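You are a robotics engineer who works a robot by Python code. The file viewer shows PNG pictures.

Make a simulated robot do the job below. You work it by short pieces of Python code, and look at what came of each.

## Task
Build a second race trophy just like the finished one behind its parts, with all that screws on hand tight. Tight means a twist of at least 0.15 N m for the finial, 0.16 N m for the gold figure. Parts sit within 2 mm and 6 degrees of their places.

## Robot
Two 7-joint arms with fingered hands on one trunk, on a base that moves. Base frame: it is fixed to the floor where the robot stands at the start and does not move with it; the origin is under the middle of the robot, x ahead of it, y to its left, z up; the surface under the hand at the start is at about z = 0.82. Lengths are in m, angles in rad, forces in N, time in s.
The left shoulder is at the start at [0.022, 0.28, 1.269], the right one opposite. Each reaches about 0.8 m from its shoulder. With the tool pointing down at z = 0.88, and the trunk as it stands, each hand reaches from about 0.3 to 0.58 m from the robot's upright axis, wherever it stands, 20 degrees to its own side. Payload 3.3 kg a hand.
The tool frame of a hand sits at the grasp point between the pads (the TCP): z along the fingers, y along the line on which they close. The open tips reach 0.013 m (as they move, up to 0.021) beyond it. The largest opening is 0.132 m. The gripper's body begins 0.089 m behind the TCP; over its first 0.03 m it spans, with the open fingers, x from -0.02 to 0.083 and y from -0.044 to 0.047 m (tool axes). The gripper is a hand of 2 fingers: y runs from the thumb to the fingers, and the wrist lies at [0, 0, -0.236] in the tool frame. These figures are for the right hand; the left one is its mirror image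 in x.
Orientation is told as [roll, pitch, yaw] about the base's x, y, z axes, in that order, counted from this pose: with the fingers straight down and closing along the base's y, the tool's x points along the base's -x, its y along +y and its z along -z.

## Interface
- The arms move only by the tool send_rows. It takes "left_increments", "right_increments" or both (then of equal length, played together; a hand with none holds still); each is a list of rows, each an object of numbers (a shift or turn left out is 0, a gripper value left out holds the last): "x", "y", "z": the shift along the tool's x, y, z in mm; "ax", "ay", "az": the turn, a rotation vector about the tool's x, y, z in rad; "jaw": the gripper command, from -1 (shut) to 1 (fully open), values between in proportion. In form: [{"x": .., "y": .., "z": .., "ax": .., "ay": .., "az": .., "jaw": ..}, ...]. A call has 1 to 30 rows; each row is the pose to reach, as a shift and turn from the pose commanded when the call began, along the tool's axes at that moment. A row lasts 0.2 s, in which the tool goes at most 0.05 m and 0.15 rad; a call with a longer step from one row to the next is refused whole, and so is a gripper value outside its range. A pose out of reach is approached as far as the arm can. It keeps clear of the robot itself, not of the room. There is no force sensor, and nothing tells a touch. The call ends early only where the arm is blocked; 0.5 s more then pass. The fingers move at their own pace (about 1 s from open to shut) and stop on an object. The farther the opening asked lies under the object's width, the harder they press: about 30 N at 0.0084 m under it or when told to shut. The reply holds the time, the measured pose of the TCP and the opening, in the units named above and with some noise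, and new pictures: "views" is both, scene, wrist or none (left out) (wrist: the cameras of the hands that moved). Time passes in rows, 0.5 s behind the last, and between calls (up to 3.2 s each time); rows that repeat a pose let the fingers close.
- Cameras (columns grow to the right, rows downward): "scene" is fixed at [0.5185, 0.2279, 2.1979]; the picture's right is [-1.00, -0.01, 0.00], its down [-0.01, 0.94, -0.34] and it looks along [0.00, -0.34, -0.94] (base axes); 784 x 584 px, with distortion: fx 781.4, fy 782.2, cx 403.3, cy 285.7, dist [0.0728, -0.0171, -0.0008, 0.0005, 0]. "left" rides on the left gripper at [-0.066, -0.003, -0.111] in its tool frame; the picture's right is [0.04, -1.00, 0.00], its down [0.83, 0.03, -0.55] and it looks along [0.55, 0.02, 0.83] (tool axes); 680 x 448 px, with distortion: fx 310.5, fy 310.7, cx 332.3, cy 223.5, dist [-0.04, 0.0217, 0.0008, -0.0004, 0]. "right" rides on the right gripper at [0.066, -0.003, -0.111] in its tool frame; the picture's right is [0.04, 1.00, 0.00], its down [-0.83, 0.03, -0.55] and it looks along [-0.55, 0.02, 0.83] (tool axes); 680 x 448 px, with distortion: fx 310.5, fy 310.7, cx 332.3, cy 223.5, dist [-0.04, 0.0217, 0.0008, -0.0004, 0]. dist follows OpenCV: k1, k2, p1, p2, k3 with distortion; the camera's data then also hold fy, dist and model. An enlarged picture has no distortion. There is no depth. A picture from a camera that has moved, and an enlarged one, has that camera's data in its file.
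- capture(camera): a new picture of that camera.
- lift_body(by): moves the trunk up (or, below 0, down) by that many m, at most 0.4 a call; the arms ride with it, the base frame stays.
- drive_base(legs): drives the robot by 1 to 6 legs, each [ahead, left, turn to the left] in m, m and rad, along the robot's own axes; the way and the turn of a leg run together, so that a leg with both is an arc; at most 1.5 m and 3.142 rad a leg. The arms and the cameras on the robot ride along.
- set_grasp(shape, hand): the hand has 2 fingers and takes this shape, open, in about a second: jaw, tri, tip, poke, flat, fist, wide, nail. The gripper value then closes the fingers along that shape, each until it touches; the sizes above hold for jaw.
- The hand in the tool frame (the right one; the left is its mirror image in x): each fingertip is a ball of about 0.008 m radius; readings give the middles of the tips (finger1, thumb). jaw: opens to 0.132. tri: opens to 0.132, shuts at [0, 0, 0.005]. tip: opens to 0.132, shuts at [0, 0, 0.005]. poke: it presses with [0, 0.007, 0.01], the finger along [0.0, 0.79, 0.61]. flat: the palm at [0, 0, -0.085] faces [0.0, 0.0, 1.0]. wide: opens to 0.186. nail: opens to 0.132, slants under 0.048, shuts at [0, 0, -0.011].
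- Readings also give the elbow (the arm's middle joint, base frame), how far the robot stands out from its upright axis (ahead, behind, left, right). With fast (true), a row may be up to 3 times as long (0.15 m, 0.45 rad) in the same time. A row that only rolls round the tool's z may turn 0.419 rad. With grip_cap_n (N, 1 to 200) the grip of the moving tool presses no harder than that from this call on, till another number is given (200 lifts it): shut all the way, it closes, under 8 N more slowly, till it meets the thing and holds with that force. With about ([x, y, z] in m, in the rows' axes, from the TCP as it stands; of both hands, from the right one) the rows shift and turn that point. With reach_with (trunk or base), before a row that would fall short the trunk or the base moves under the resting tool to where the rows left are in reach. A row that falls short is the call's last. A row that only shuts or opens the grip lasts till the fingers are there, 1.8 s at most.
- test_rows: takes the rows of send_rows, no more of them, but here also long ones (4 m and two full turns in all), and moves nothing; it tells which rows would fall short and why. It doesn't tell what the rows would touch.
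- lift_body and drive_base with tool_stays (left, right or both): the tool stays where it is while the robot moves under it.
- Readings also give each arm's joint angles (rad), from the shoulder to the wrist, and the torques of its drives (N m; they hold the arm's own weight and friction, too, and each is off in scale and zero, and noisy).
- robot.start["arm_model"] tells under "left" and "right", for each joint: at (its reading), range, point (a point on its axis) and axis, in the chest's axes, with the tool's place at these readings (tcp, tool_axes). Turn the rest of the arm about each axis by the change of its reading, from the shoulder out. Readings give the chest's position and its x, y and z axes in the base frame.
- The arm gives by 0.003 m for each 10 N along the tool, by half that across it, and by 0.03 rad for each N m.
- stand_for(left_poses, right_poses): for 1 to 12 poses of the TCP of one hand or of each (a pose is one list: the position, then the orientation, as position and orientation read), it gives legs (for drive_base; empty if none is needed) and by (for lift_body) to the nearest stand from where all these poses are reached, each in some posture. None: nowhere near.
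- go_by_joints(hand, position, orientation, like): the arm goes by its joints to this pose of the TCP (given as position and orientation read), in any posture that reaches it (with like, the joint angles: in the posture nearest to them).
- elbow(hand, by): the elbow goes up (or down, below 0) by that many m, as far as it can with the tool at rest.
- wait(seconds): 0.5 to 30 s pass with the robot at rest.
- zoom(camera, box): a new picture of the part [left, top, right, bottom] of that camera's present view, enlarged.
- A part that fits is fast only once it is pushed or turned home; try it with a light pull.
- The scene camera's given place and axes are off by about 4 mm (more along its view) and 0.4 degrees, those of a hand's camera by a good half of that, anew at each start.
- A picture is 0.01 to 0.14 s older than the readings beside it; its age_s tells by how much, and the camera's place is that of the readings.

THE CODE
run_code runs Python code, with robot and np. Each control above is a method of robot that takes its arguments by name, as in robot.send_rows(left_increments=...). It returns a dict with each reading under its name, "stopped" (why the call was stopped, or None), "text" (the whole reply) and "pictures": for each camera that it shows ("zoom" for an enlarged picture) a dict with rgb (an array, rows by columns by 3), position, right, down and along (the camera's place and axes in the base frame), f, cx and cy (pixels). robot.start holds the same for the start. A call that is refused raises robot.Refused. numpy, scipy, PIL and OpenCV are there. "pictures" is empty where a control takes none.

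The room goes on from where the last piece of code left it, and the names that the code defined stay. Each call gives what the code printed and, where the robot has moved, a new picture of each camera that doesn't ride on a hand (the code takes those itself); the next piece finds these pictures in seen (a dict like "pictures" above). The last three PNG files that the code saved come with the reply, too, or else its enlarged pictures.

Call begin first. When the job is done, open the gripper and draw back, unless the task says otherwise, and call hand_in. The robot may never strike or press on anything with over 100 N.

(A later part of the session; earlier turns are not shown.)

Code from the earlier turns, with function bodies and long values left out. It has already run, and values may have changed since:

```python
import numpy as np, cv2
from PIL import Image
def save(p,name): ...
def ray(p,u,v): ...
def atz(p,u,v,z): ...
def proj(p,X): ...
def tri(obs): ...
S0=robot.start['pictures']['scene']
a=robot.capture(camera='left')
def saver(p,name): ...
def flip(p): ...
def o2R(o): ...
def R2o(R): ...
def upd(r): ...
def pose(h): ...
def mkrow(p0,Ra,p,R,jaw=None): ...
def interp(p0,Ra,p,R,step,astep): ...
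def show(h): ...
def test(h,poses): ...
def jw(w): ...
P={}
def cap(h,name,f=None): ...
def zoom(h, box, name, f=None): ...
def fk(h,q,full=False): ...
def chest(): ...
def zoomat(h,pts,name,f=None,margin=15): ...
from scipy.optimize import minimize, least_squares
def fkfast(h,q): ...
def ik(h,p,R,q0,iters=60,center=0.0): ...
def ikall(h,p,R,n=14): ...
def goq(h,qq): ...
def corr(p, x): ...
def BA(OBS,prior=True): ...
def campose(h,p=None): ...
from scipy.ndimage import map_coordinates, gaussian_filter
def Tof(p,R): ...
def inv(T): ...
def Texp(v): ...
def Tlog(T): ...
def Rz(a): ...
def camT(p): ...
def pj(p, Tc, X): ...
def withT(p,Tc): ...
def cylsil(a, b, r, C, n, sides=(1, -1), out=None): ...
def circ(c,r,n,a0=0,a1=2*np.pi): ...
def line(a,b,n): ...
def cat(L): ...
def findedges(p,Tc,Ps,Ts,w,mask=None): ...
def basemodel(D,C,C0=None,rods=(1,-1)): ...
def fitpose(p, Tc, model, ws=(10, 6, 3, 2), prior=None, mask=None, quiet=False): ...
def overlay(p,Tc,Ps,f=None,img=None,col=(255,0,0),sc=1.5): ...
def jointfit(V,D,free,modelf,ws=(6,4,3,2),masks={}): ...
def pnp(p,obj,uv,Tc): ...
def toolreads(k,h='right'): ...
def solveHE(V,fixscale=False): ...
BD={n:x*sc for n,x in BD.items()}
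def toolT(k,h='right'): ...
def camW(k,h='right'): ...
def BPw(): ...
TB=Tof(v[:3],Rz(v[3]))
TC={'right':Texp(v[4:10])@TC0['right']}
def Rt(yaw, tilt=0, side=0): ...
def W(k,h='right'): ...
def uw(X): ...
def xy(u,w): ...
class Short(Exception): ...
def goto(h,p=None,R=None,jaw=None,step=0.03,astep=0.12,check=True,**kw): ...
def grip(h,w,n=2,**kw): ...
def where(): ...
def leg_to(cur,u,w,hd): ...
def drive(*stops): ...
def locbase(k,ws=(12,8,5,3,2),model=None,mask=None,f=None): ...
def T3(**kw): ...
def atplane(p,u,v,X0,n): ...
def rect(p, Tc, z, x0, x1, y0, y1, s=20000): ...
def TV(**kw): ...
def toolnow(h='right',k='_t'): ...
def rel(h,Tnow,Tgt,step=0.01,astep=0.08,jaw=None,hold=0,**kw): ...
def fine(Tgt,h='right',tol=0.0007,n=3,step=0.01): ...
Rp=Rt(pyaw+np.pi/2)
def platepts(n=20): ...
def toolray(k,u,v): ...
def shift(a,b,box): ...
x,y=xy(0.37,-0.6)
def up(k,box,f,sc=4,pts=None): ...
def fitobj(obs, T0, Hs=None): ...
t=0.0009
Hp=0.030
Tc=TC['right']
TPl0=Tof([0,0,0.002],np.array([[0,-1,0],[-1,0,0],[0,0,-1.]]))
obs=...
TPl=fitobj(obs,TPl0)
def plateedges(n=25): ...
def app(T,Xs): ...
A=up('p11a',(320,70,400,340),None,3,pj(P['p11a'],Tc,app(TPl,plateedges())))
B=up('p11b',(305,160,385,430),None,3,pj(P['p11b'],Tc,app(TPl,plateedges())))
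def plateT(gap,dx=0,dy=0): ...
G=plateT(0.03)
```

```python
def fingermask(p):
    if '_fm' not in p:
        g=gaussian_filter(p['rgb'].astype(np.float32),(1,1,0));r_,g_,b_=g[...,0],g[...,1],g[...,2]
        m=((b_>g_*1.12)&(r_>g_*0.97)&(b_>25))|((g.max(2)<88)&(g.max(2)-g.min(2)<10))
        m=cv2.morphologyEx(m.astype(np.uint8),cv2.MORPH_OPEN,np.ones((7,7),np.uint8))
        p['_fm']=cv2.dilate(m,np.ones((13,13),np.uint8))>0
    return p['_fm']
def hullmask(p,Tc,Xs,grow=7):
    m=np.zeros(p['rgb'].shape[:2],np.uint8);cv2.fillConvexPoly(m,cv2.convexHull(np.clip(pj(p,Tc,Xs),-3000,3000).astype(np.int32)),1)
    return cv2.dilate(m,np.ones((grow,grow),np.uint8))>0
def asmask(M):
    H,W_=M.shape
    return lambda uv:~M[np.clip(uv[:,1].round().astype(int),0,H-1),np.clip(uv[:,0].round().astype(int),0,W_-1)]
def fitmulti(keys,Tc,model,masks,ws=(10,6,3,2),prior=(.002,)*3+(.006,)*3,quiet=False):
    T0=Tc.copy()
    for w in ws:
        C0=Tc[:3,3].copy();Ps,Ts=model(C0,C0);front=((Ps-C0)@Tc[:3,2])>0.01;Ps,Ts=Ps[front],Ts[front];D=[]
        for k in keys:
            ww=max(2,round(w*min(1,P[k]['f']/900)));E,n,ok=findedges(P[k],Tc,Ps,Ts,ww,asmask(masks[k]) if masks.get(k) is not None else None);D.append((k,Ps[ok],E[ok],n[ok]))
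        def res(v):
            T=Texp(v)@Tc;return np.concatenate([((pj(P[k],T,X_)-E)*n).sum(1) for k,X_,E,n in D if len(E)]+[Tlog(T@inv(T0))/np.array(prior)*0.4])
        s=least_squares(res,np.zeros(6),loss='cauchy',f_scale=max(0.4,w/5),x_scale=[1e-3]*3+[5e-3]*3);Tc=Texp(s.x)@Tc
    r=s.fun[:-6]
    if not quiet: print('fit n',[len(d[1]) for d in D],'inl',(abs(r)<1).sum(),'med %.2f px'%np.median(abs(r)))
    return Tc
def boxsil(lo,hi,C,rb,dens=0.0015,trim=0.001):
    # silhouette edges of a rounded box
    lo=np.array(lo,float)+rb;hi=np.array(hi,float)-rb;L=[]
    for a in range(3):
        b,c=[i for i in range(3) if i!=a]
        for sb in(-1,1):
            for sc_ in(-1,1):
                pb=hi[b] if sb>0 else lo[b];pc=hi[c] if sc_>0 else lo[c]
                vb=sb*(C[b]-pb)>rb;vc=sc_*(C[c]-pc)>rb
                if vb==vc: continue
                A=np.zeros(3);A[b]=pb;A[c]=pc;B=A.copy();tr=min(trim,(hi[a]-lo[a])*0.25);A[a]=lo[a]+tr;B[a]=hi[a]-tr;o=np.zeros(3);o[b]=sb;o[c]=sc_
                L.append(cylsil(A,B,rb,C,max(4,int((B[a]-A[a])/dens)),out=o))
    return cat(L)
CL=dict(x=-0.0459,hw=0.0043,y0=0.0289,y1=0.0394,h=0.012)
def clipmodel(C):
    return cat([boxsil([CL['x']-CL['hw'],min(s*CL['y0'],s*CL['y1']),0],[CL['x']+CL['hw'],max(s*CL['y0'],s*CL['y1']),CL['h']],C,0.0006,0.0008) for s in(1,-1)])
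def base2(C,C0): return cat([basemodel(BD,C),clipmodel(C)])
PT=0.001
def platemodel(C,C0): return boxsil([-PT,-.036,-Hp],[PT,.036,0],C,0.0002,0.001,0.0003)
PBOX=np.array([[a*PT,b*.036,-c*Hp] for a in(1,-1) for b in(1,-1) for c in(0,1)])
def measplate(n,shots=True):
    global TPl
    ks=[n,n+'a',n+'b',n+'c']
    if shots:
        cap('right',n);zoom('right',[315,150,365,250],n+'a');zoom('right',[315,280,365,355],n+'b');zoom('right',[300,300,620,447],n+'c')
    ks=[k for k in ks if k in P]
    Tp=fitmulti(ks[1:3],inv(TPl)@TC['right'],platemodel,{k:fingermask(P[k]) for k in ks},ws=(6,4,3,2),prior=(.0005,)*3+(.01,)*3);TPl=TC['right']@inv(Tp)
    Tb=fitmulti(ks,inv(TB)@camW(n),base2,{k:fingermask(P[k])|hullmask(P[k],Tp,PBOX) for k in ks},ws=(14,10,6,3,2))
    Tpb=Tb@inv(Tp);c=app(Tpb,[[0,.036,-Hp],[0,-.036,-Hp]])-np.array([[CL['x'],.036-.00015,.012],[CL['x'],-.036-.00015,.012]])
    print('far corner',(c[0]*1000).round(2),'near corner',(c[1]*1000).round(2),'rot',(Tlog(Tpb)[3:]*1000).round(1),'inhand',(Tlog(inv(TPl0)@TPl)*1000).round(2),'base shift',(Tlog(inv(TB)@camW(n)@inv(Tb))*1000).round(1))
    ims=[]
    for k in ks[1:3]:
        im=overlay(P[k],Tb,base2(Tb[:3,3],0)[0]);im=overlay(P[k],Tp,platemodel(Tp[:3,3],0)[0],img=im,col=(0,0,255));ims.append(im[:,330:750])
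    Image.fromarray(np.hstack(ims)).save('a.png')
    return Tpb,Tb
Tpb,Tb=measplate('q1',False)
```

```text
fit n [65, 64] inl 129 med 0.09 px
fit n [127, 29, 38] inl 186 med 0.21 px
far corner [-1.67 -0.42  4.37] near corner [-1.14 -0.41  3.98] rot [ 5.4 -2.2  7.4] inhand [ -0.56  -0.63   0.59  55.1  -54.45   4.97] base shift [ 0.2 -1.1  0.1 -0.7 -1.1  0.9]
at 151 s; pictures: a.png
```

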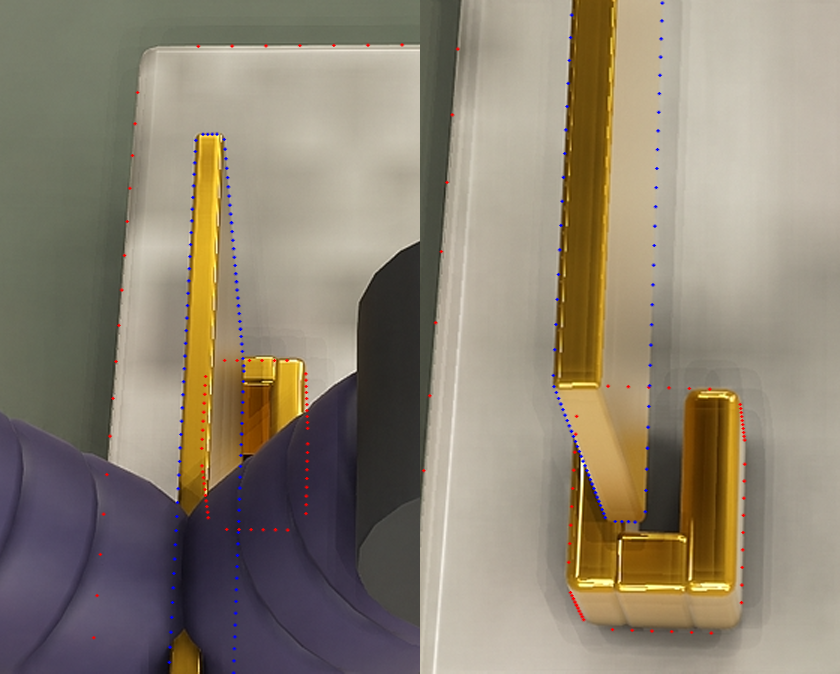

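```python
def servoplate(Tpb,gap,gain=1.0,dx=0,dy=0,step=0.003):
    Tnow=Tpb@inv(TPl);Tg=Tof([CL['x']+dx,-0.00015+dy,0.012+Hp+gap],np.eye(3))@inv(TPl)
    Tg=Tnow@Texp(Tlog(inv(Tnow)@Tg)*gain)
    return rel('right',Tnow,Tg,step=step,hold=2)
for i in range(4):
    servoplate(Tpb,0.0025);Tpb,Tb=measplate('q%d'%(i+2))
```

```text
fit n [52, 66] inl 113 med 0.07 px
fit n [136, 30, 37, 102] inl 273 med 0.27 px
far corner [0.32 0.49 2.66] near corner [0.18 0.49 2.2 ] rot [ 6.4 -0.2 -1.9] inhand [ -0.57  -0.6    0.43  57.84 -54.56   4.81] base shift [-0.5 -0.2 -0.3  1.2 -2.7 -0.1]
fit n [60, 67] inl 118 med 0.12 px
fit n [136, 32, 38, 101] inl 282 med 0.21 px
far corner [ 0.1  -0.01  2.14] near corner [-0.02 -0.01  2.53] rot [-5.4  2.8 -1.6] inhand [ -0.57  -0.62   0.53  55.21 -54.69   4.94] base shift [-0.2  0.1  0.   0.1 -3.8  0.6]
fit n [63, 66] inl 128 med 0.09 px
fit n [129, 30, 37, 104] inl 270 med 0.25 px
far corner [-0.03 -0.18  3.01] near corner [-0.13 -0.17  3.43] rot [-5.8  3.6 -1.5] inhand [ -0.57  -0.62   0.57  54.97 -54.74   4.97] base shift [-0.2  0.1  0.1  0.4 -4.2 -0.2]
fit n [53, 63] inl 115 med 0.07 px
fit n [139, 30, 40, 107] inl 292 med 0.19 px
far corner [ 0.15 -1.08  1.88] near corner [ 0.03 -1.08  1.86] rot [ 0.3 -8.  -1.8] inhand [ -0.58  -0.61   0.56  54.68 -55.2    4.86] base shift [-0.3 -0.5  0.6 -0.4 -2.   1. ]
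at 154 s; pictures: scene, a.png
```

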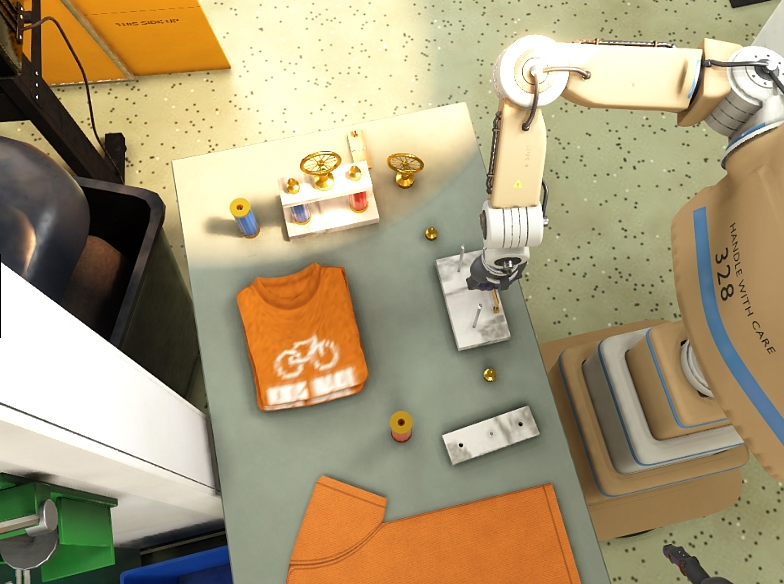

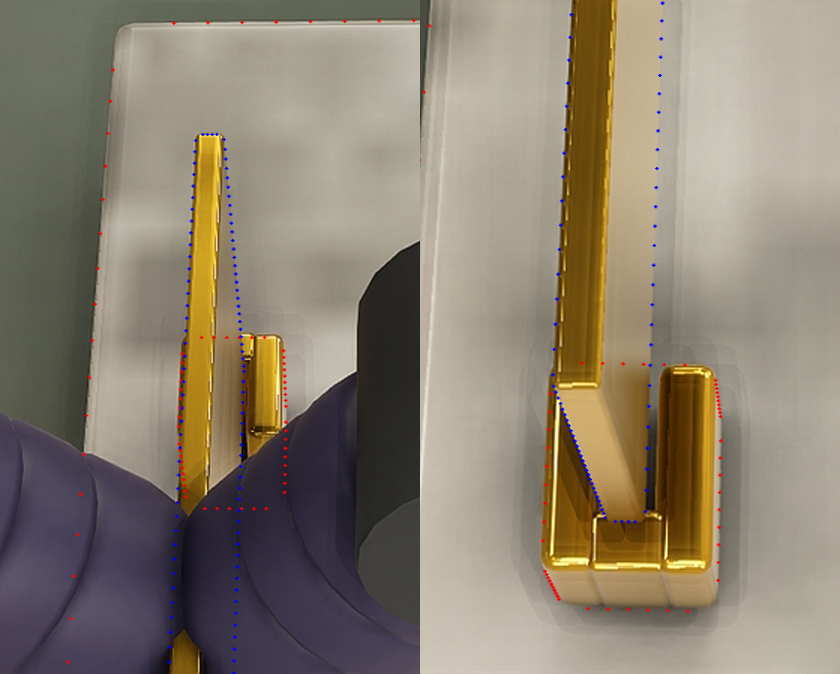

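```python
def shiftW(d,h='right',step=0.002,hold=2,**kw):
    p0,Ra=pose(h);n=max(1,int(np.ceil(np.linalg.norm(d)/step)))
    rows=[mkrow(p0,Ra,p0+np.array(d)*min(i,n)/n,Ra) for i in range(1,n+hold+1)]
    for r_ in rows: r_.update(ax=0.,ay=0.,az=0.)
    return upd(robot.send_rows(**{h+'_increments':rows},**kw))
def perr(Tpb): return app(Tpb,[0,0,-Hp])[0]-np.array([CL['x'],-0.00015,0.012])
for i in range(5):
    e=perr(Tpb)
    if abs(e[0])<0.00025 and abs(e[1])<0.0002 and e[2]<0.0015: break
    shiftW(TB[:3,:3]@(np.array([0,0,0.001])-e)*0.8);Tpb,Tb=measplate('q6')
e=perr(Tpb);print(e)
if abs(e[0])<0.0003 and abs(e[1])<0.00025:
    shiftW(TB[:3,:3]@(np.array([0,0,-0.002])-e),step=0.001);Tpb,Tb=measplate('q7');show('right')
```

```text
fit n [60, 71] inl 128 med 0.12 px
fit n [142, 32, 35, 97] inl 287 med 0.21 px
far corner [0.4  0.23 1.61] near corner [0.27 0.23 1.55] rot [ 0.9 -7.8 -1.8] inhand [ -0.58  -0.62   0.56  55.2  -55.19   4.85] base shift [-0.6  0.2  0.1  0.2 -2.1  0.8]
fit n [62, 65] inl 124 med 0.10 px
fit n [134, 33, 42, 106] inl 286 med 0.22 px
far corner [0.29 0.14 1.38] near corner [0.16 0.14 1.29] rot [ 1.2 -7.8 -1.7] inhand [ -0.58  -0.61   0.53  55.62 -55.19   4.8 ] base shift [-0.6  0.2  0.1  0.3 -2.2  0.8]
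[0.0002 0.0001 0.0013]
fit n [53, 60] inl 108 med 0.08 px
fit n [142, 20, 45, 108] inl 282 med 0.24 px
far corner [-0.21  0.15 -2.92] near corner [-0.35  0.15 -3.25] rot [  4.5 -10.1  -1.9] inhand [ -0.59  -0.59   0.4   57.91 -55.84   4.64] base shift [ 0.3 -0.2  0.  -0.9 -0.3  1.6]
right t 156.3 p [0.3614, -0.2374, 0.8834] o [0.045, 0.055, 1.798] w 0.0 q [1.698, 0.372, -2.131, 1.806, -1.103, 0.024, -0.161] tq [9.98, 0.78, 3.51, -0.28, -0.04, 0.04, -0.04]
at 156 s; pictures: scene, a.png
```

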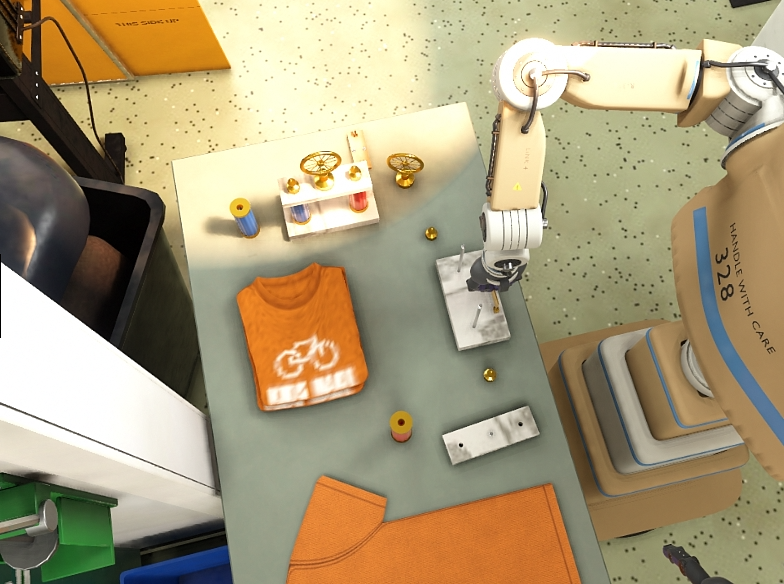

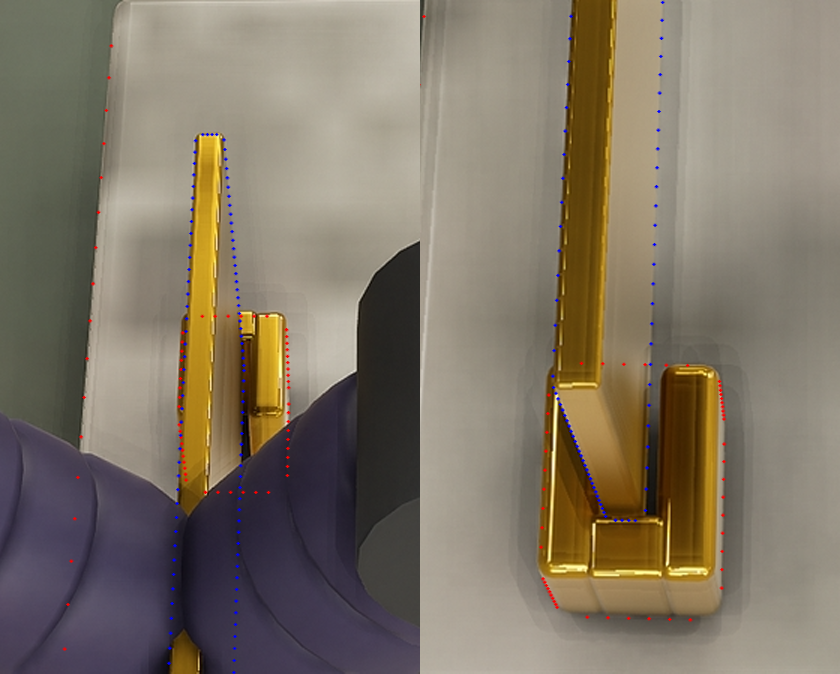

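```python
TPlk=TPl.copy()
for dz in(0.005,0.004,0.002):
    shiftW(np.array([0,0,-dz]),step=0.001);Tpb,Tb=measplate('q8')
    Tf=Tb@inv(TC['right'])@TPlk;print('   if fixed in hand:',(perr(Tf)*1000).round(2));show('right')
```

```text
fit n [62, 60] inl 120 med 0.08 px
fit n [142, 28, 39, 102] inl 279 med 0.23 px
far corner [-0.41  0.01 -6.9 ] near corner [-0.4   0.01 -7.48] rot [  8.1 -18.1  -0. ] inhand [ -0.56  -0.61   0.55  61.42 -63.67   6.56] base shift [ 0.4 -0.8  0.2 -1.5 -0.4  1.6]
   if fixed in hand: [-0.68 -0.08 -7.34]
right t 157.8 p [0.3608, -0.238, 0.88] o [0.045, 0.055, 1.798] w 0.0 q [1.688, 0.372, -2.135, 1.799, -1.098, 0.016, -0.164] tq [10.05, 0.19, 3.45, -0.12, -0.11, 0.07, -0.05]
fit n [57, 50] inl 94 med 0.10 px
fit n [144, 34, 41, 99] inl 273 med 0.23 px
far corner [ -0.31   0.05 -10.85] near corner [ -0.33   0.05 -11.27] rot [  5.8 -19.2  -0.3] inhand [ -0.55  -0.59   0.49  59.08 -65.22   6.38] base shift [ 0.1  0.  -0.1 -1.  -0.7  1.5]
   if fixed in hand: [ -0.65   0.01 -11.15]
right t 159.1 p [0.3601, -0.2366, 0.8758] o [0.045, 0.055, 1.798] w 0.0 q [1.677, 0.368, -2.138, 1.792, -1.093, 0.009, -0.169] tq [9.86, -0.02, 3.51, -0.21, -0.11, 0.12, -0.02]
fit n [55, 57] inl 106 med 0.10 px
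fit n [135, 38, 38, 102] inl 276 med 0.24 px
far corner [ -0.32   0.56 -11.71] near corner [ -0.36   0.56 -11.97] rot [  3.6 -16.3  -0.5] inhand [ -0.58  -0.57   0.67  57.08 -62.37   6.09] base shift [-0.4  0.7  0.6 -1.1 -1.5  1.4]
   if fixed in hand: [ -0.56   0.56 -12.11]
right t 160.0 p [0.3607, -0.2361, 0.8764] o [0.045, 0.055, 1.798] w 0.0 q [1.674, 0.367, -2.138, 1.787, -1.091, 0.007, -0.169] tq [9.33, 0.34, 3.13, -0.46, -0.06, 0.17, -0.04]
at 160 s; pictures: scene, a.png
```

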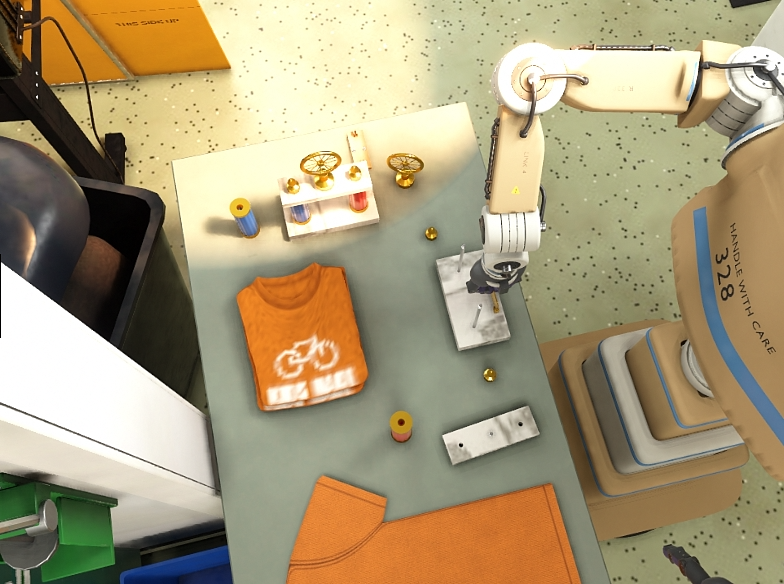

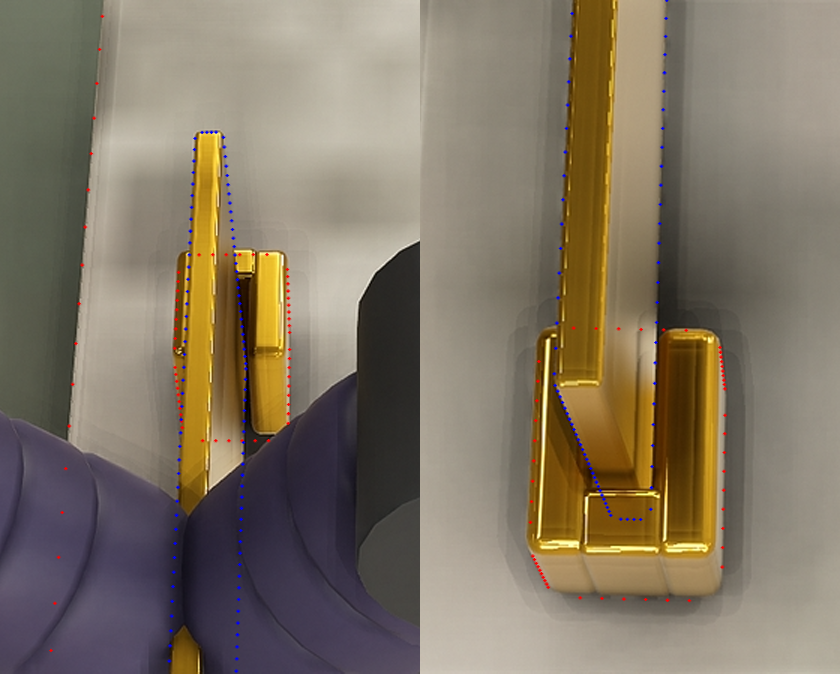

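```python
grip('right',0.015,n=2)
shiftW(np.array([0,0,0.15]),step=0.015,hold=0)
grip('right',0.07)
goto('right',[0.35,-0.235,1.04],Rt(0.23,0.1));upd(robot.wait(seconds=0.5))
zoomat('right',BPw(),'c1z')
Tv=locbase('c1z')
TPB=Tof([CL['x'],-0.00015,Hp],np.eye(3))
Tp=fitpose(P['c1z'],inv(TPB)@Tv,platemodel,ws=(4,3,2),prior=[.0005]*3+[.02]*3);print('plate off',Tlog(inv(TPB)@Tv@inv(Tp))*1000)
overlay(P['c1z'],Tv,app(TPB,plateedges(8)),'a.png')
```

```text
grip 0.0161 [[-0.0004, 0.0154, 0.0051], [0.0003, -0.0162, 0.0043]]
grip 0.0683 [[-0.0004, 0.0416, 0.005], [-0.0003, -0.0423, 0.0036]]
fit n 207 / 242 inl 203 med 0.08 px
base seen at [-0.94  0.18 -0.1   0.15  0.73  0.28]
fit n 173 / 204 inl 170 med 0.10 px
plate off [ 0.1903  0.2171 -1.0391 -1.0962  0.3657  0.6103]
at 169 s; pictures: scene, a.png
```

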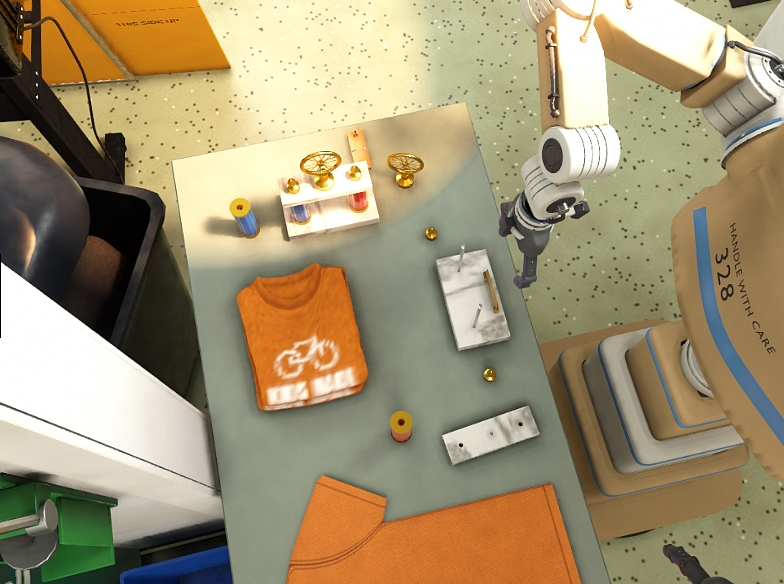

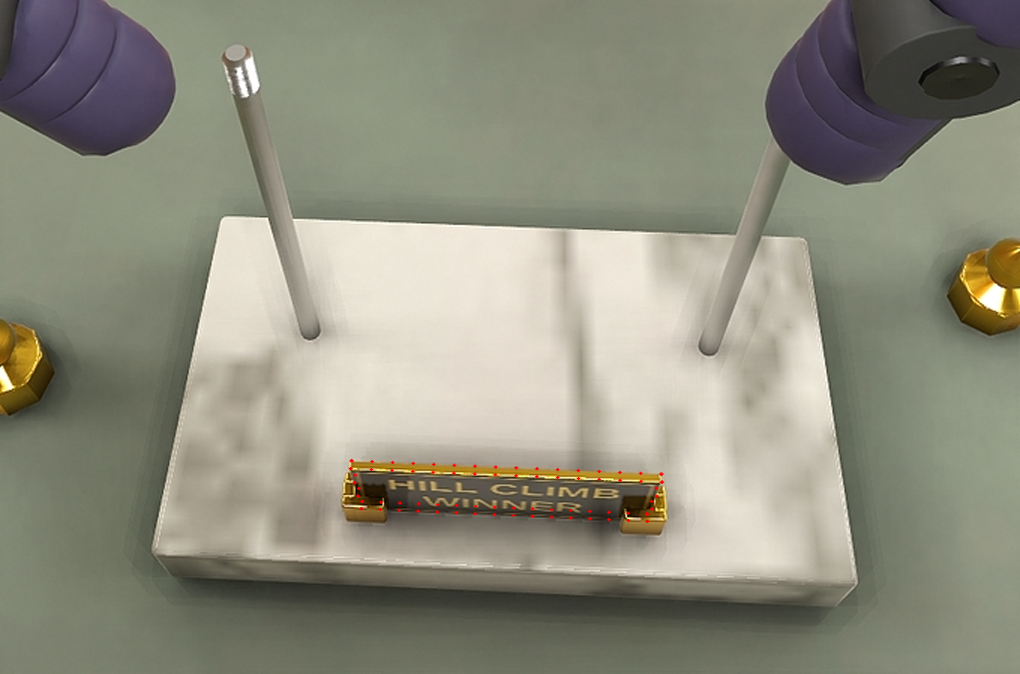

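```python
x,y=xy(0.33,-0.45)
goto('right',[x,y,1.10],Rt(0.23));goto('right',[x,y,1.10],Rt(-1.3,0.3));show('right');cap('right','w6','a.png')
x,y=xy(0.3,-0.4)
goto('right',[x,y,1.10],Rt(-1.6,0.0,-0.1));show('right');cap('right','w7','b.png')
L0=a['pictures']['left']
for uv in((590,222),(470,245),(680,290),(620,215)): print([uw(atz(L0,*uv,z)) for z in(0,0.5,0.9)])
for uv in((742,60),(762,40),(784,35),(770,125)): print([uw(atz(S0,*uv,z)) for z in(0,0.5,0.9)])
```

```text
right t 173.2 p [0.4246, -0.3618, 1.0979] o [0.004, -0.307, -1.306] w 0.0683 q [2.368, 0.471, -2.313, 1.874, -1.375, 0.435, 2.674] tq [8.76, -1.55, 3.08, -2.46, -0.19, -0.21, -0.04]
right t 174.5 p [0.384, -0.3214, 1.1023] o [-0.102, 0.001, -1.602] w 0.0683 q [2.365, 0.653, -2.21, 1.887, -1.302, 0.634, 2.936] tq [8.14, -4.59, 3.68, -2.24, -0.01, 0.03, -0.02]
[array([-0.8957, -1.2054]), array([-0.4447, -0.8077]), array([-0.084 , -0.4895])]
[array([-0.8816, -0.5814]), array([-0.4359, -0.4145]), array([-0.0793, -0.281 ])]
[array([-1.5881, -1.8279]), array([-0.8809, -1.1999]), array([-0.3152, -0.6974])]
[array([-0.8899, -1.3495]), array([-0.4411, -0.8984]), array([-0.082 , -0.5376])]
[array([-0.8701, -1.1818]), array([-0.5455, -0.8894]), array([-0.2858, -0.6554])]
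[array([-0.9592, -1.2391]), array([-0.6143, -0.9337]), array([-0.3384, -0.6893])]
[array([-1.0344, -1.2403]), array([-0.6724, -0.9346]), array([-0.3828, -0.69  ])]
[array([-0.8693, -0.9333]), array([-0.5449, -0.6974]), array([-0.2854, -0.5087])]
at 174 s; pictures: scene, a.png, b.png
```

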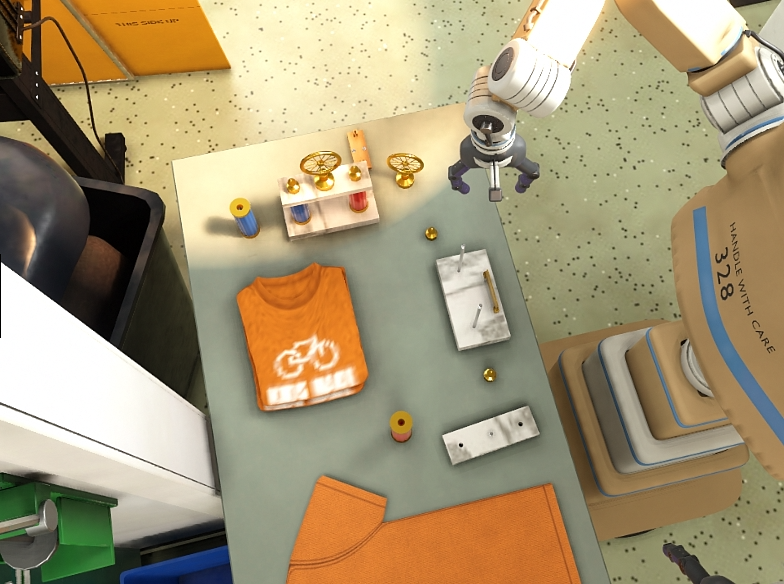

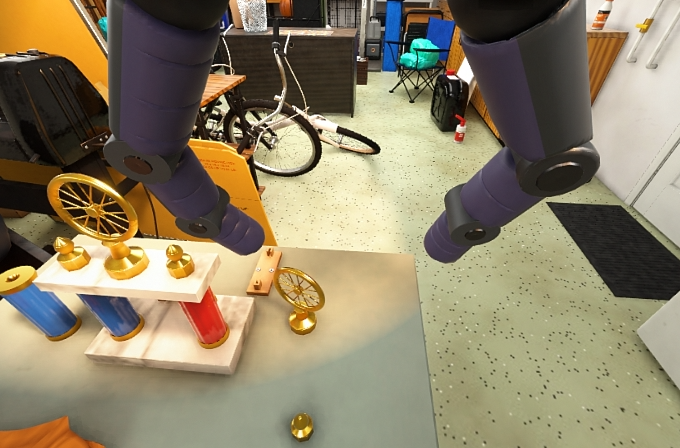

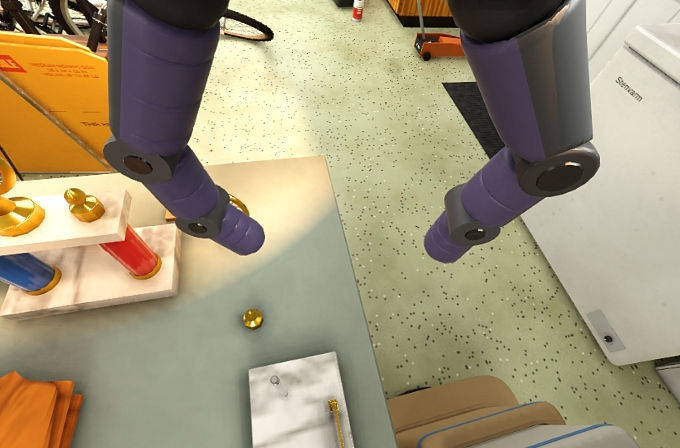

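```python
x,y=xy(0.30,-0.33)
goto('right',[x,y,1.15],Rt(0.23))
drive((-0.11,-0.10,0.239),(-0.11,-1.17,0.239),(0.08,-1.17,1.80))
drive((0.08,-1.09,1.80),(0.46,-1.09,1.80))
cap('right','e1','a.png')
```

```text
robot 0.3506 -1.1109 1.845 uw [ 0.0881 -1.1616] chest [0.3437, -1.1067, 1.2728] out [0.395, 0.312, 0.557, 0.454]
robot 0.6871 -0.9593 1.805 uw [ 0.4503 -1.0907] chest [0.6897, -0.9521, 1.2723] out [0.395, 0.307, 0.558, 0.453]
at 193 s; pictures: scene, a.png
```

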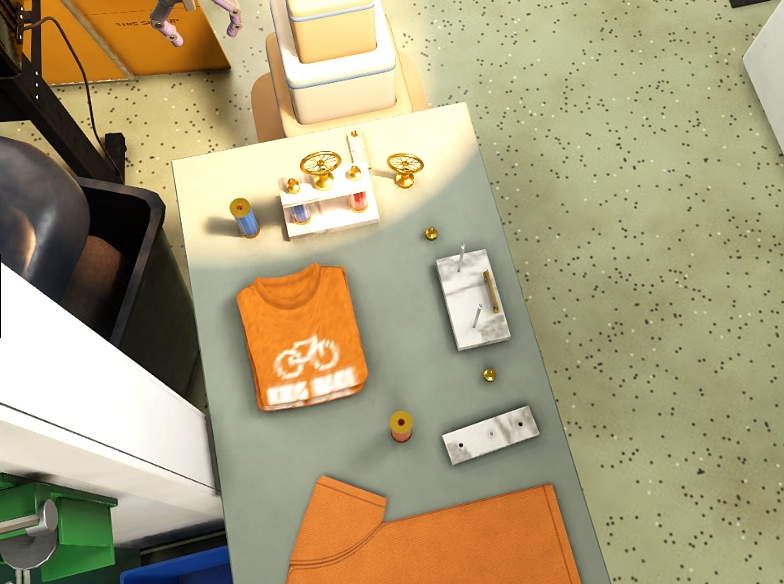

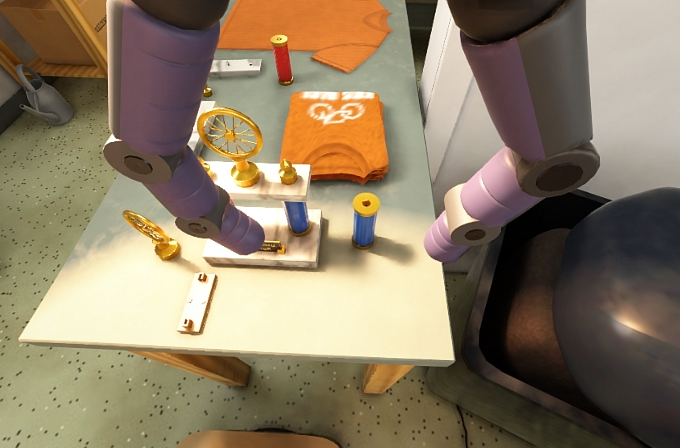

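```python
drive((0.45,-1.028,1.805))
grip('right',0.132)
x,y=xy(0.575,-0.70)
goto('right',[x,y,1.03],Rt(1.8,0.55));upd(robot.wait(seconds=0.5));show('right')
MP=[list(xy(0.465,-0.62))+[0.82],list(xy(0.66,-0.62))+[0.82],list(xy(0.56,-0.55))+[1.08],list(xy(0.47,-0.53))+[0.96],list(xy(0.66,-0.53))+[0.96]]
cap('right','m1','a.png');zoomat('right',MP,'m1z','b.png',5)
```

```text
robot 0.6802 -0.8997 1.805 uw [ 0.4572 -1.0311] chest [0.6759, -0.8886, 1.2729] out [0.396, 0.31, 0.556, 0.455]
grip 0.1306 [[-0.0003, 0.0748, 0.005], [-0.0005, -0.0742, 0.0055]]
right t 198.4 p [0.7188, -0.5522, 1.0281] o [-0.005, -0.543, 1.797] w 0.1306 q [2.299, -0.155, -2.065, 2.459, -1.096, -0.274, 2.51] tq [6.76, 5.17, 2.01, -1.01, -0.38, -0.35, -0.07]
at 198 s; pictures: scene, a.png, b.png
```

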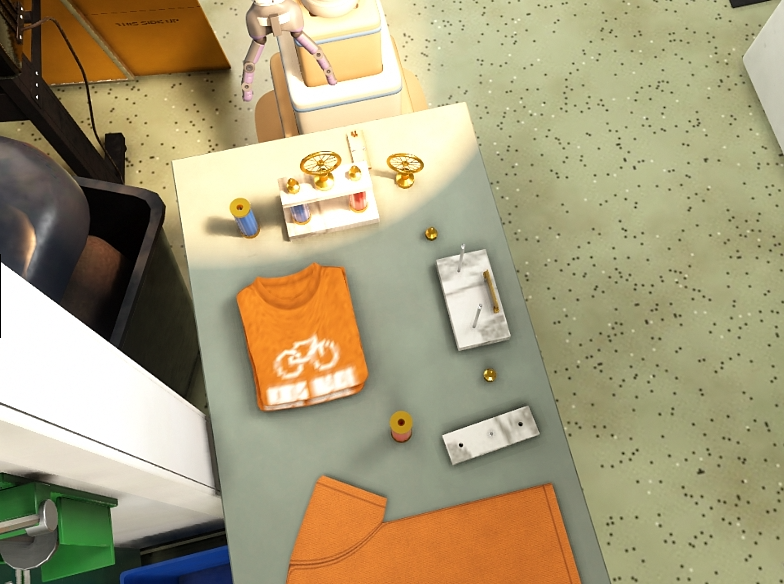

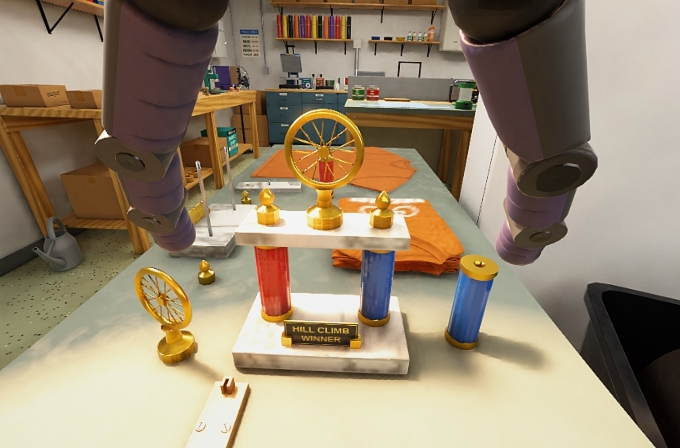

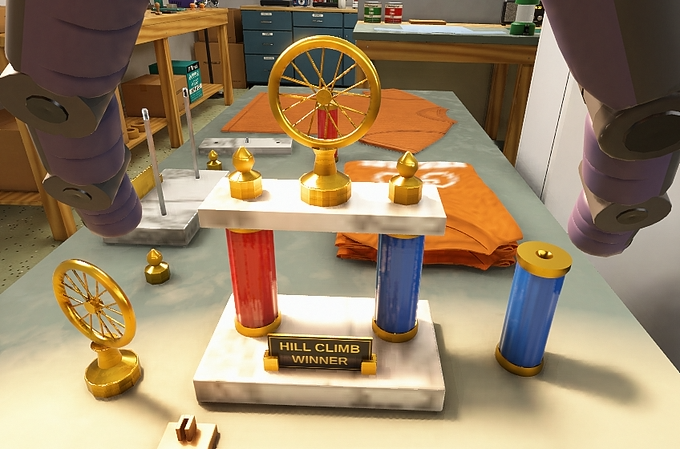

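```python
zoom('right',[225,100,425,255],'m1t','a.png');zoom('right',[110,255,230,375],'m1f','b.png');zoom('right',[430,245,520,355],'m1c')
x,y=xy(0.70,-0.64)
goto('right',[x,y,1.03],Rt(2.25,0.35));upd(robot.wait(seconds=0.5));show('right')
cap('right','m2');zoomat('right',MP+[list(xy(0.73,-0.55))+[0.93]],'m2z','c.png',5)
```

```text
right t 200.5 p [0.8277, -0.4634, 1.0299] o [0.005, -0.358, 2.254] w 0.1306 q [2.175, 0.784, -2.162, 2.264, -0.984, -0.075, 0.962] tq [8.13, -3.89, 3.8, -1.6, 0.24, -0.35, -0.02]
at 201 s; pictures: scene, a.png, b.png, c.png
```

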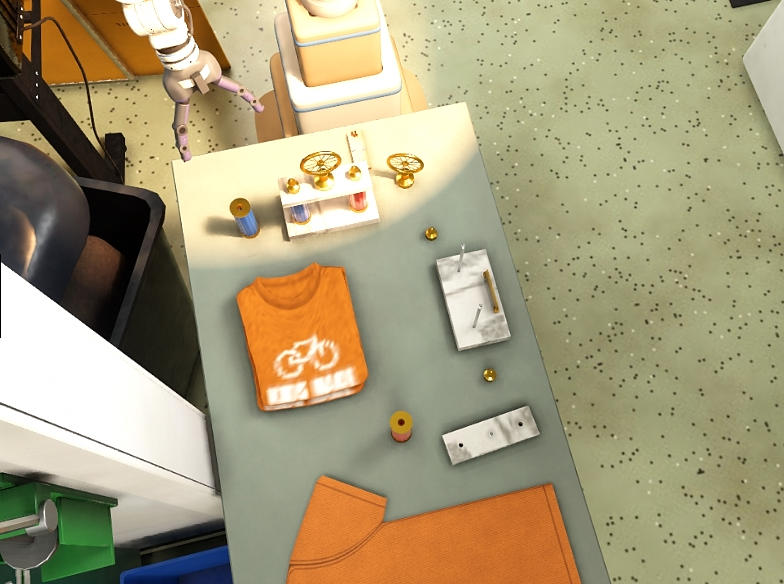

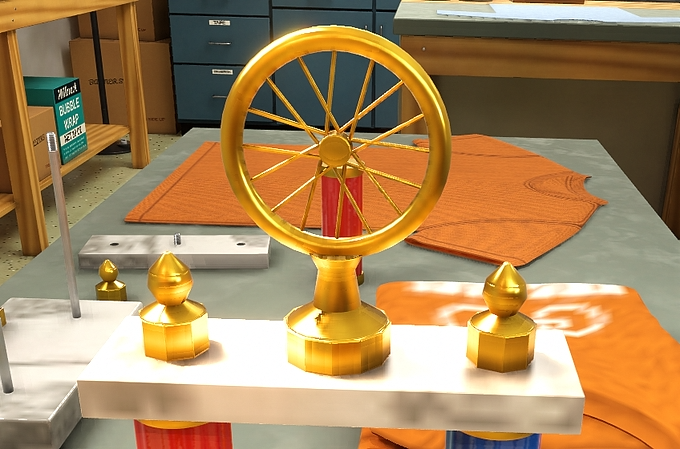

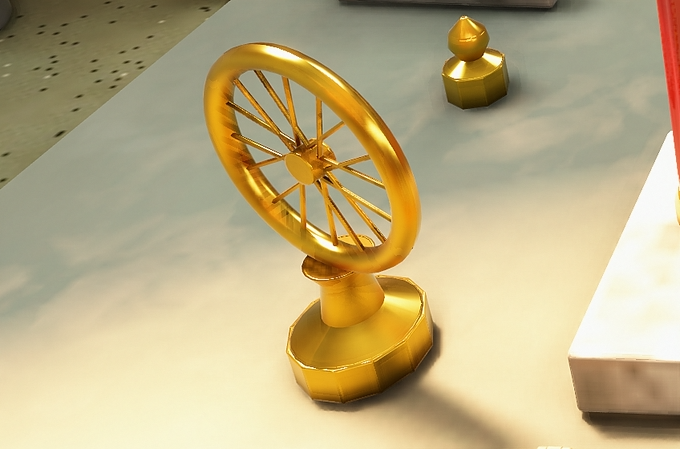

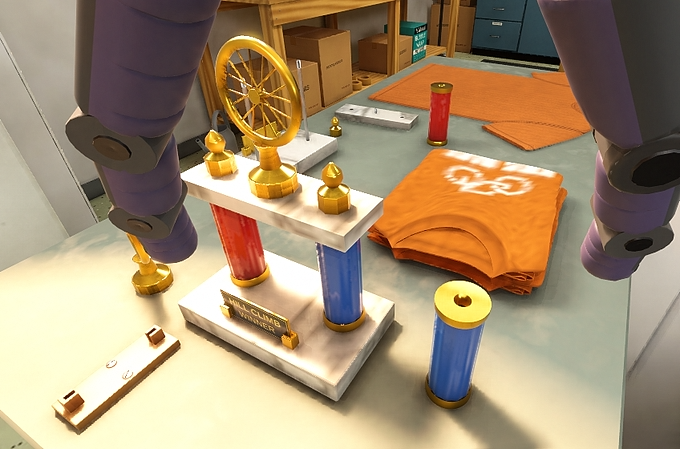

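```python
M={}
for n,kw in dict(bFL=dict(m1z=(193,380),m2z=(178,302)),bFR=dict(m1z=(445,391),m2z=(335,387)),bBR=dict(m1z=(428,300),m2z=(395,302)),
  sFL=dict(m1t=(77,380),m2z=(180,176)),sFR=dict(m1t=(585,398),m2z=(346,236)),sFRb=dict(m1t=(581,434),m2z=(346,252)),sBR=dict(m1t=(565,329),m2z=(383,197)),
  finL=dict(m1t=(167,252),m2z=(212,130)),finR=dict(m1t=(507,262),m2z=(332,162)),hub=dict(m1t=(335,151),m2z=(255,97)),
  blue=dict(m1z=(544,253),m2z=(463,301))).items():
    M[n],e=T3(**kw);print(n,M[n],e)
my=np.arctan2(*(M['bFR']-M['bFL'])[[1,0]])+np.pi/2;print('yaw',my)
TM=Tof((M['finL']+M['finR'])/2,Rz(my));TM[2,3]=TB[2,3]
for n in M: print(n,(app(inv(TM),M[n])[0]*1000).round(1))
mn=TM[:3,0]
for n,uv in dict(wheeltop=(337,25),wheelL=(222,150),wheelR=(452,150),wheelbot=(337,256),neckL=(311,258),neckR=(361,258),stemL=(314,305),stemR=(360,305),baseL=(283,323),baseR=(392,323),baseLb=(287,356),baseRb=(390,356),
   fL=(467,322),fR=(537,326),fLb=(466,355),fRb=(534,358),ballL=(483,292),ballR=(527,292),neckf=(490,310)).items():
    print(n,(app(inv(TM),atplane(W('m1t'),*uv,TM[:3,3],mn))[0]*1000).round(1))
```

```text
bFL [ 0.5888 -0.4809  0.8416] [0.51, 0.51]
bFR [ 0.7577 -0.4429  0.8421] [0.18, 0.18]
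bBR [ 0.7357 -0.3497  0.8427] [0.13, 0.13]
sFL [ 0.5837 -0.4419  0.9539] [0.05, 0.05]
sFR [ 0.7433 -0.4092  0.9562] [0.04, 0.04]
sFRb [ 0.7435 -0.4103  0.9437] [0.05, 0.05]
sBR [ 0.7322 -0.3618  0.9588] [0.2, 0.2]
finL [ 0.6055 -0.416   0.9913] [0.18, 0.18]
finR [ 0.7131 -0.3904  0.9914] [0.26, 0.26]
hub [ 0.6601 -0.4063  1.0262] [0.4, 0.4]
blue [ 0.814  -0.3745  0.9203] [0.75, 0.75]
yaw 1.792535741628207
bFL [-60.3  85.9  -1.3]
bFR [-60.3 -87.3  -0.9]
bBR [ 35.4 -86.3  -0.3]
sFL [-21.1  82.3 111. ]
sFR [-24.3 -80.7 113.2]
sFRb [-25.5 -80.6 100.8]
sBR [ 24.4 -80.3 115.9]
finL [ -0.7  55.3 148.3]
finR [  0.7 -55.3 148.5]
hub [ -3.1  -0.1 183.3]
blue [  -6.  -157.2   77.4]
wheeltop [ -0.   -0.6 219.5]
wheelL [  0.   35.3 182.1]
wheelR [ -0.  -35.7 184.4]
wheelbot [  0.   -0.1 149. ]
neckL [ -0.    8.4 148. ]
neckR [ -0.   -7.9 148.6]
stemL [ -0.    7.7 131.5]
stemR [ -0.   -7.6 132.1]
baseL [ -0.   18.3 124.6]
baseR [ -0.  -18.4 126.1]
baseLb [ -0.   17.4 112.3]
baseRb [ -0.  -17.9 113.8]
fL [  0.  -43.4 127.4]
fR [ -0.  -66.8 126.9]
fLb [ -0.  -43.7 115.3]
fRb [  0.  -66.8 115.1]
ballL [ -0.  -48.1 138.3]
ballR [  0.  -62.4 138.9]
neckf [ -0.  -50.8 132. ]
at 201 s; pictures: none, as the robot has not moved
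```

```python
grip('right',0.075)
cb=np.array([0.814,-0.3745,0.9217])
def colpts(c): return [c+[dx,dy,dz] for dx in(-.02,.02) for dy in(-.02,.02) for dz in(0,-0.1)]
goto('right',[0.825,-0.40,1.02],Rt(2.0));upd(robot.wait(seconds=0.5));zoomat('right',colpts(cb),'b1z','a.png',6)
goto('right',[0.822,-0.373,1.0],Rt(3.3));goto('right',[0.822,-0.373,0.97],Rt(3.3));upd(robot.wait(seconds=0.5));show('right');zoomat('right',colpts(cb),'b2z','b.png',6)
cap('right','b2','c.png')
```

```text
grip 0.0741 [[0.0009, 0.0444, 0.004], [0.0009, -0.0466, 0.0059]]
right t 208.0 p [0.8218, -0.3729, 0.9699] o [0.004, 0.003, -2.984] w 0.0747 q [1.894, 0.332, -2.234, 1.304, -1.105, 0.426, -0.525] tq [11.5, -0.44, 3.18, -2.24, 0.02, -0.09, -0.04]
at 208 s; pictures: scene, a.png, b.png, c.png
```

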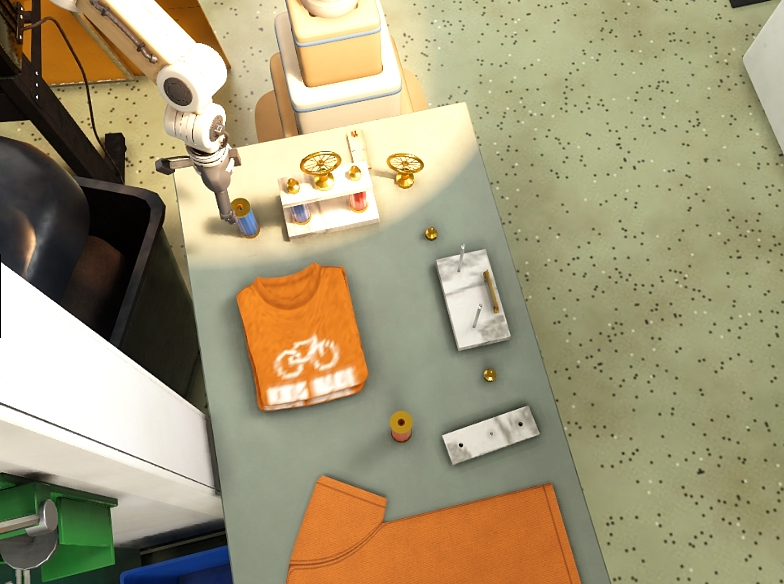

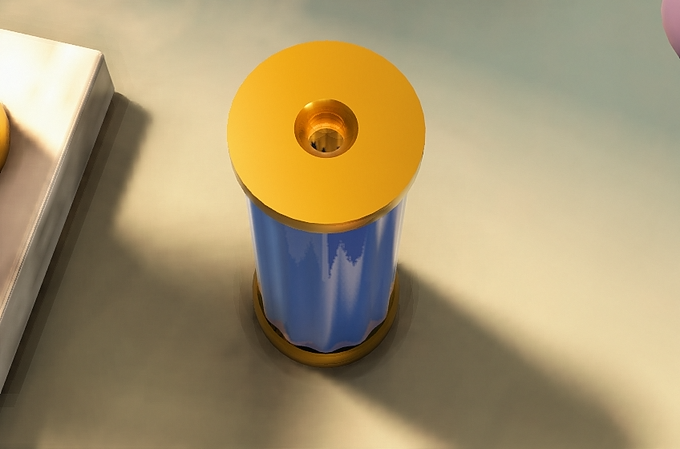

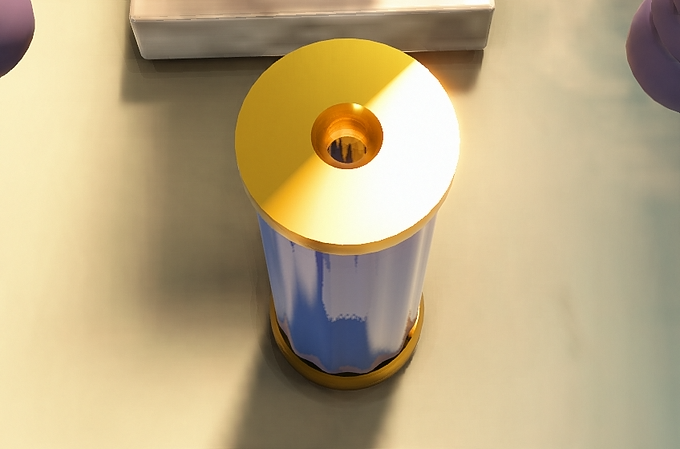

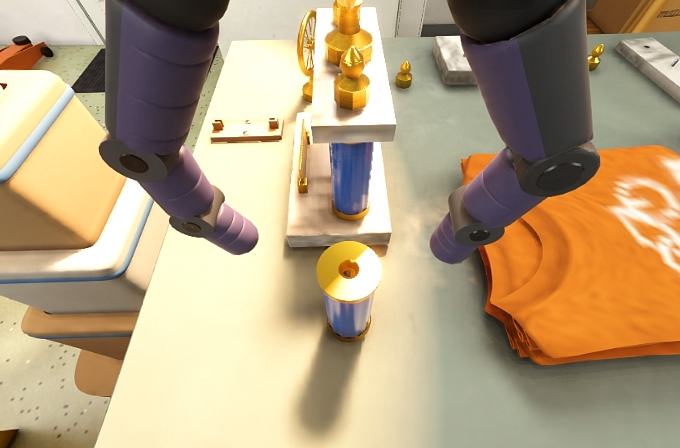

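```python
Xc,e=T3(b1z=(326,129),b2z=(347,136));print(Xc,e)
for k,pts in(('b1z',((227,130),(425,134),(294,129),(358,129))),('b2z',((235,138),(460,142),(311,136),(383,136)))):
    print([round(np.linalg.norm(atz(W(k),*uv,Xc[2])-Xc)*1000,2) for uv in pts])
CD=dict(R=0.018,rh=0.0058,L=0.1,cap=0.005)
def colmodel(D,C,C0=None):
    C0=C if C0 is None else C0
    a0=np.arctan2(C0[1],C0[0])
    return cat([circ([0,0,0],D['R'],50,a0+1.6,a0+2*np.pi-1.6),circ([0,0,0],D['rh'],30),circ([0,0,-D['cap']],D['R'],30,a0-1.0,a0+1.0),circ([0,0,-D['L']],D['R'],50,a0-1.45,a0+1.45)])
Vc={k:inv(Tof(Xc,np.eye(3)))@camW(k) for k in('b1z','b2z')}
def fitfixed(keys,X0,D,free,modelf,ws=(8,5,3,2),fitz=True):
    # upright part, cameras as read: fit its place and sizes
    X0=np.array(X0,float);D=dict(D)
    for w in ws:
        dat=[]
        for k in keys:
            Tc=inv(Tof(X0,np.eye(3)))@camW(k);Ps,Ts=modelf(D,Tc[:3,3],Tc[:3,3]);dat.append((k,Tc)+findedges(P[k],Tc,Ps,Ts,w,asmask(fingermask(P[k])) if modelf is not colmodel else None))
        def res(v):
            d=dict(D);d.update({n:D[n]+v[3+i] for i,n in enumerate(free)});r=[]
            for j,(k,Tc,E,n,ok) in enumerate(dat):
                o=v[3+len(free)+3*j:][:3];Ps,_=modelf(d,Tc[:3,3],Tc[:3,3]);r.append(((pj(P[k],Tc,Ps+v[:3]+o)-E)*n).sum(1)[ok]);r.append(o/0.0004*0.4)
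            return np.concatenate(r+[[v[2]*(1e6 if not fitz else 0)]])
        s=least_squares(res,np.zeros(3+len(free)+3*len(keys)),loss='cauchy',f_scale=max(.4,w/5),x_scale=1e-3);X0=X0+s.x[:3]
        D.update({n:D[n]+s.x[3+i] for i,n in enumerate(free)})
    print(X0,{n:round(x*1000,2) for n,x in D.items()},np.median(abs(s.fun)).round(2),s.x[3+len(free):]*1000);return X0,D
Xc,CD=fitfixed(['b1z','b2z'],Xc,CD,['R','rh','cap'],colmodel)
Tv=inv(Tof(Xc,np.eye(3)))@camW('b2z');overlay(P['b2z'],Tv,colmodel(CD,Tv[:3,3])[0],'a.png')
```

```text
[ 0.8127 -0.3725  0.9177] [0.6, 0.6]
[np.float64(18.96), np.float64(18.29), np.float64(6.38), np.float64(5.73)]
[np.float64(18.96), np.float64(18.42), np.float64(6.35), np.float64(5.65)]
[ 0.8116 -0.3708  0.9145] {'R': np.float64(18.98), 'rh': np.float64(6.11), 'L': 100.0, 'cap': np.float64(0.06)} 0.2 [-0.0395  0.0713 -1.8278  0.0395 -2.2444  0.0875]
at 208 s; pictures: a.png
```

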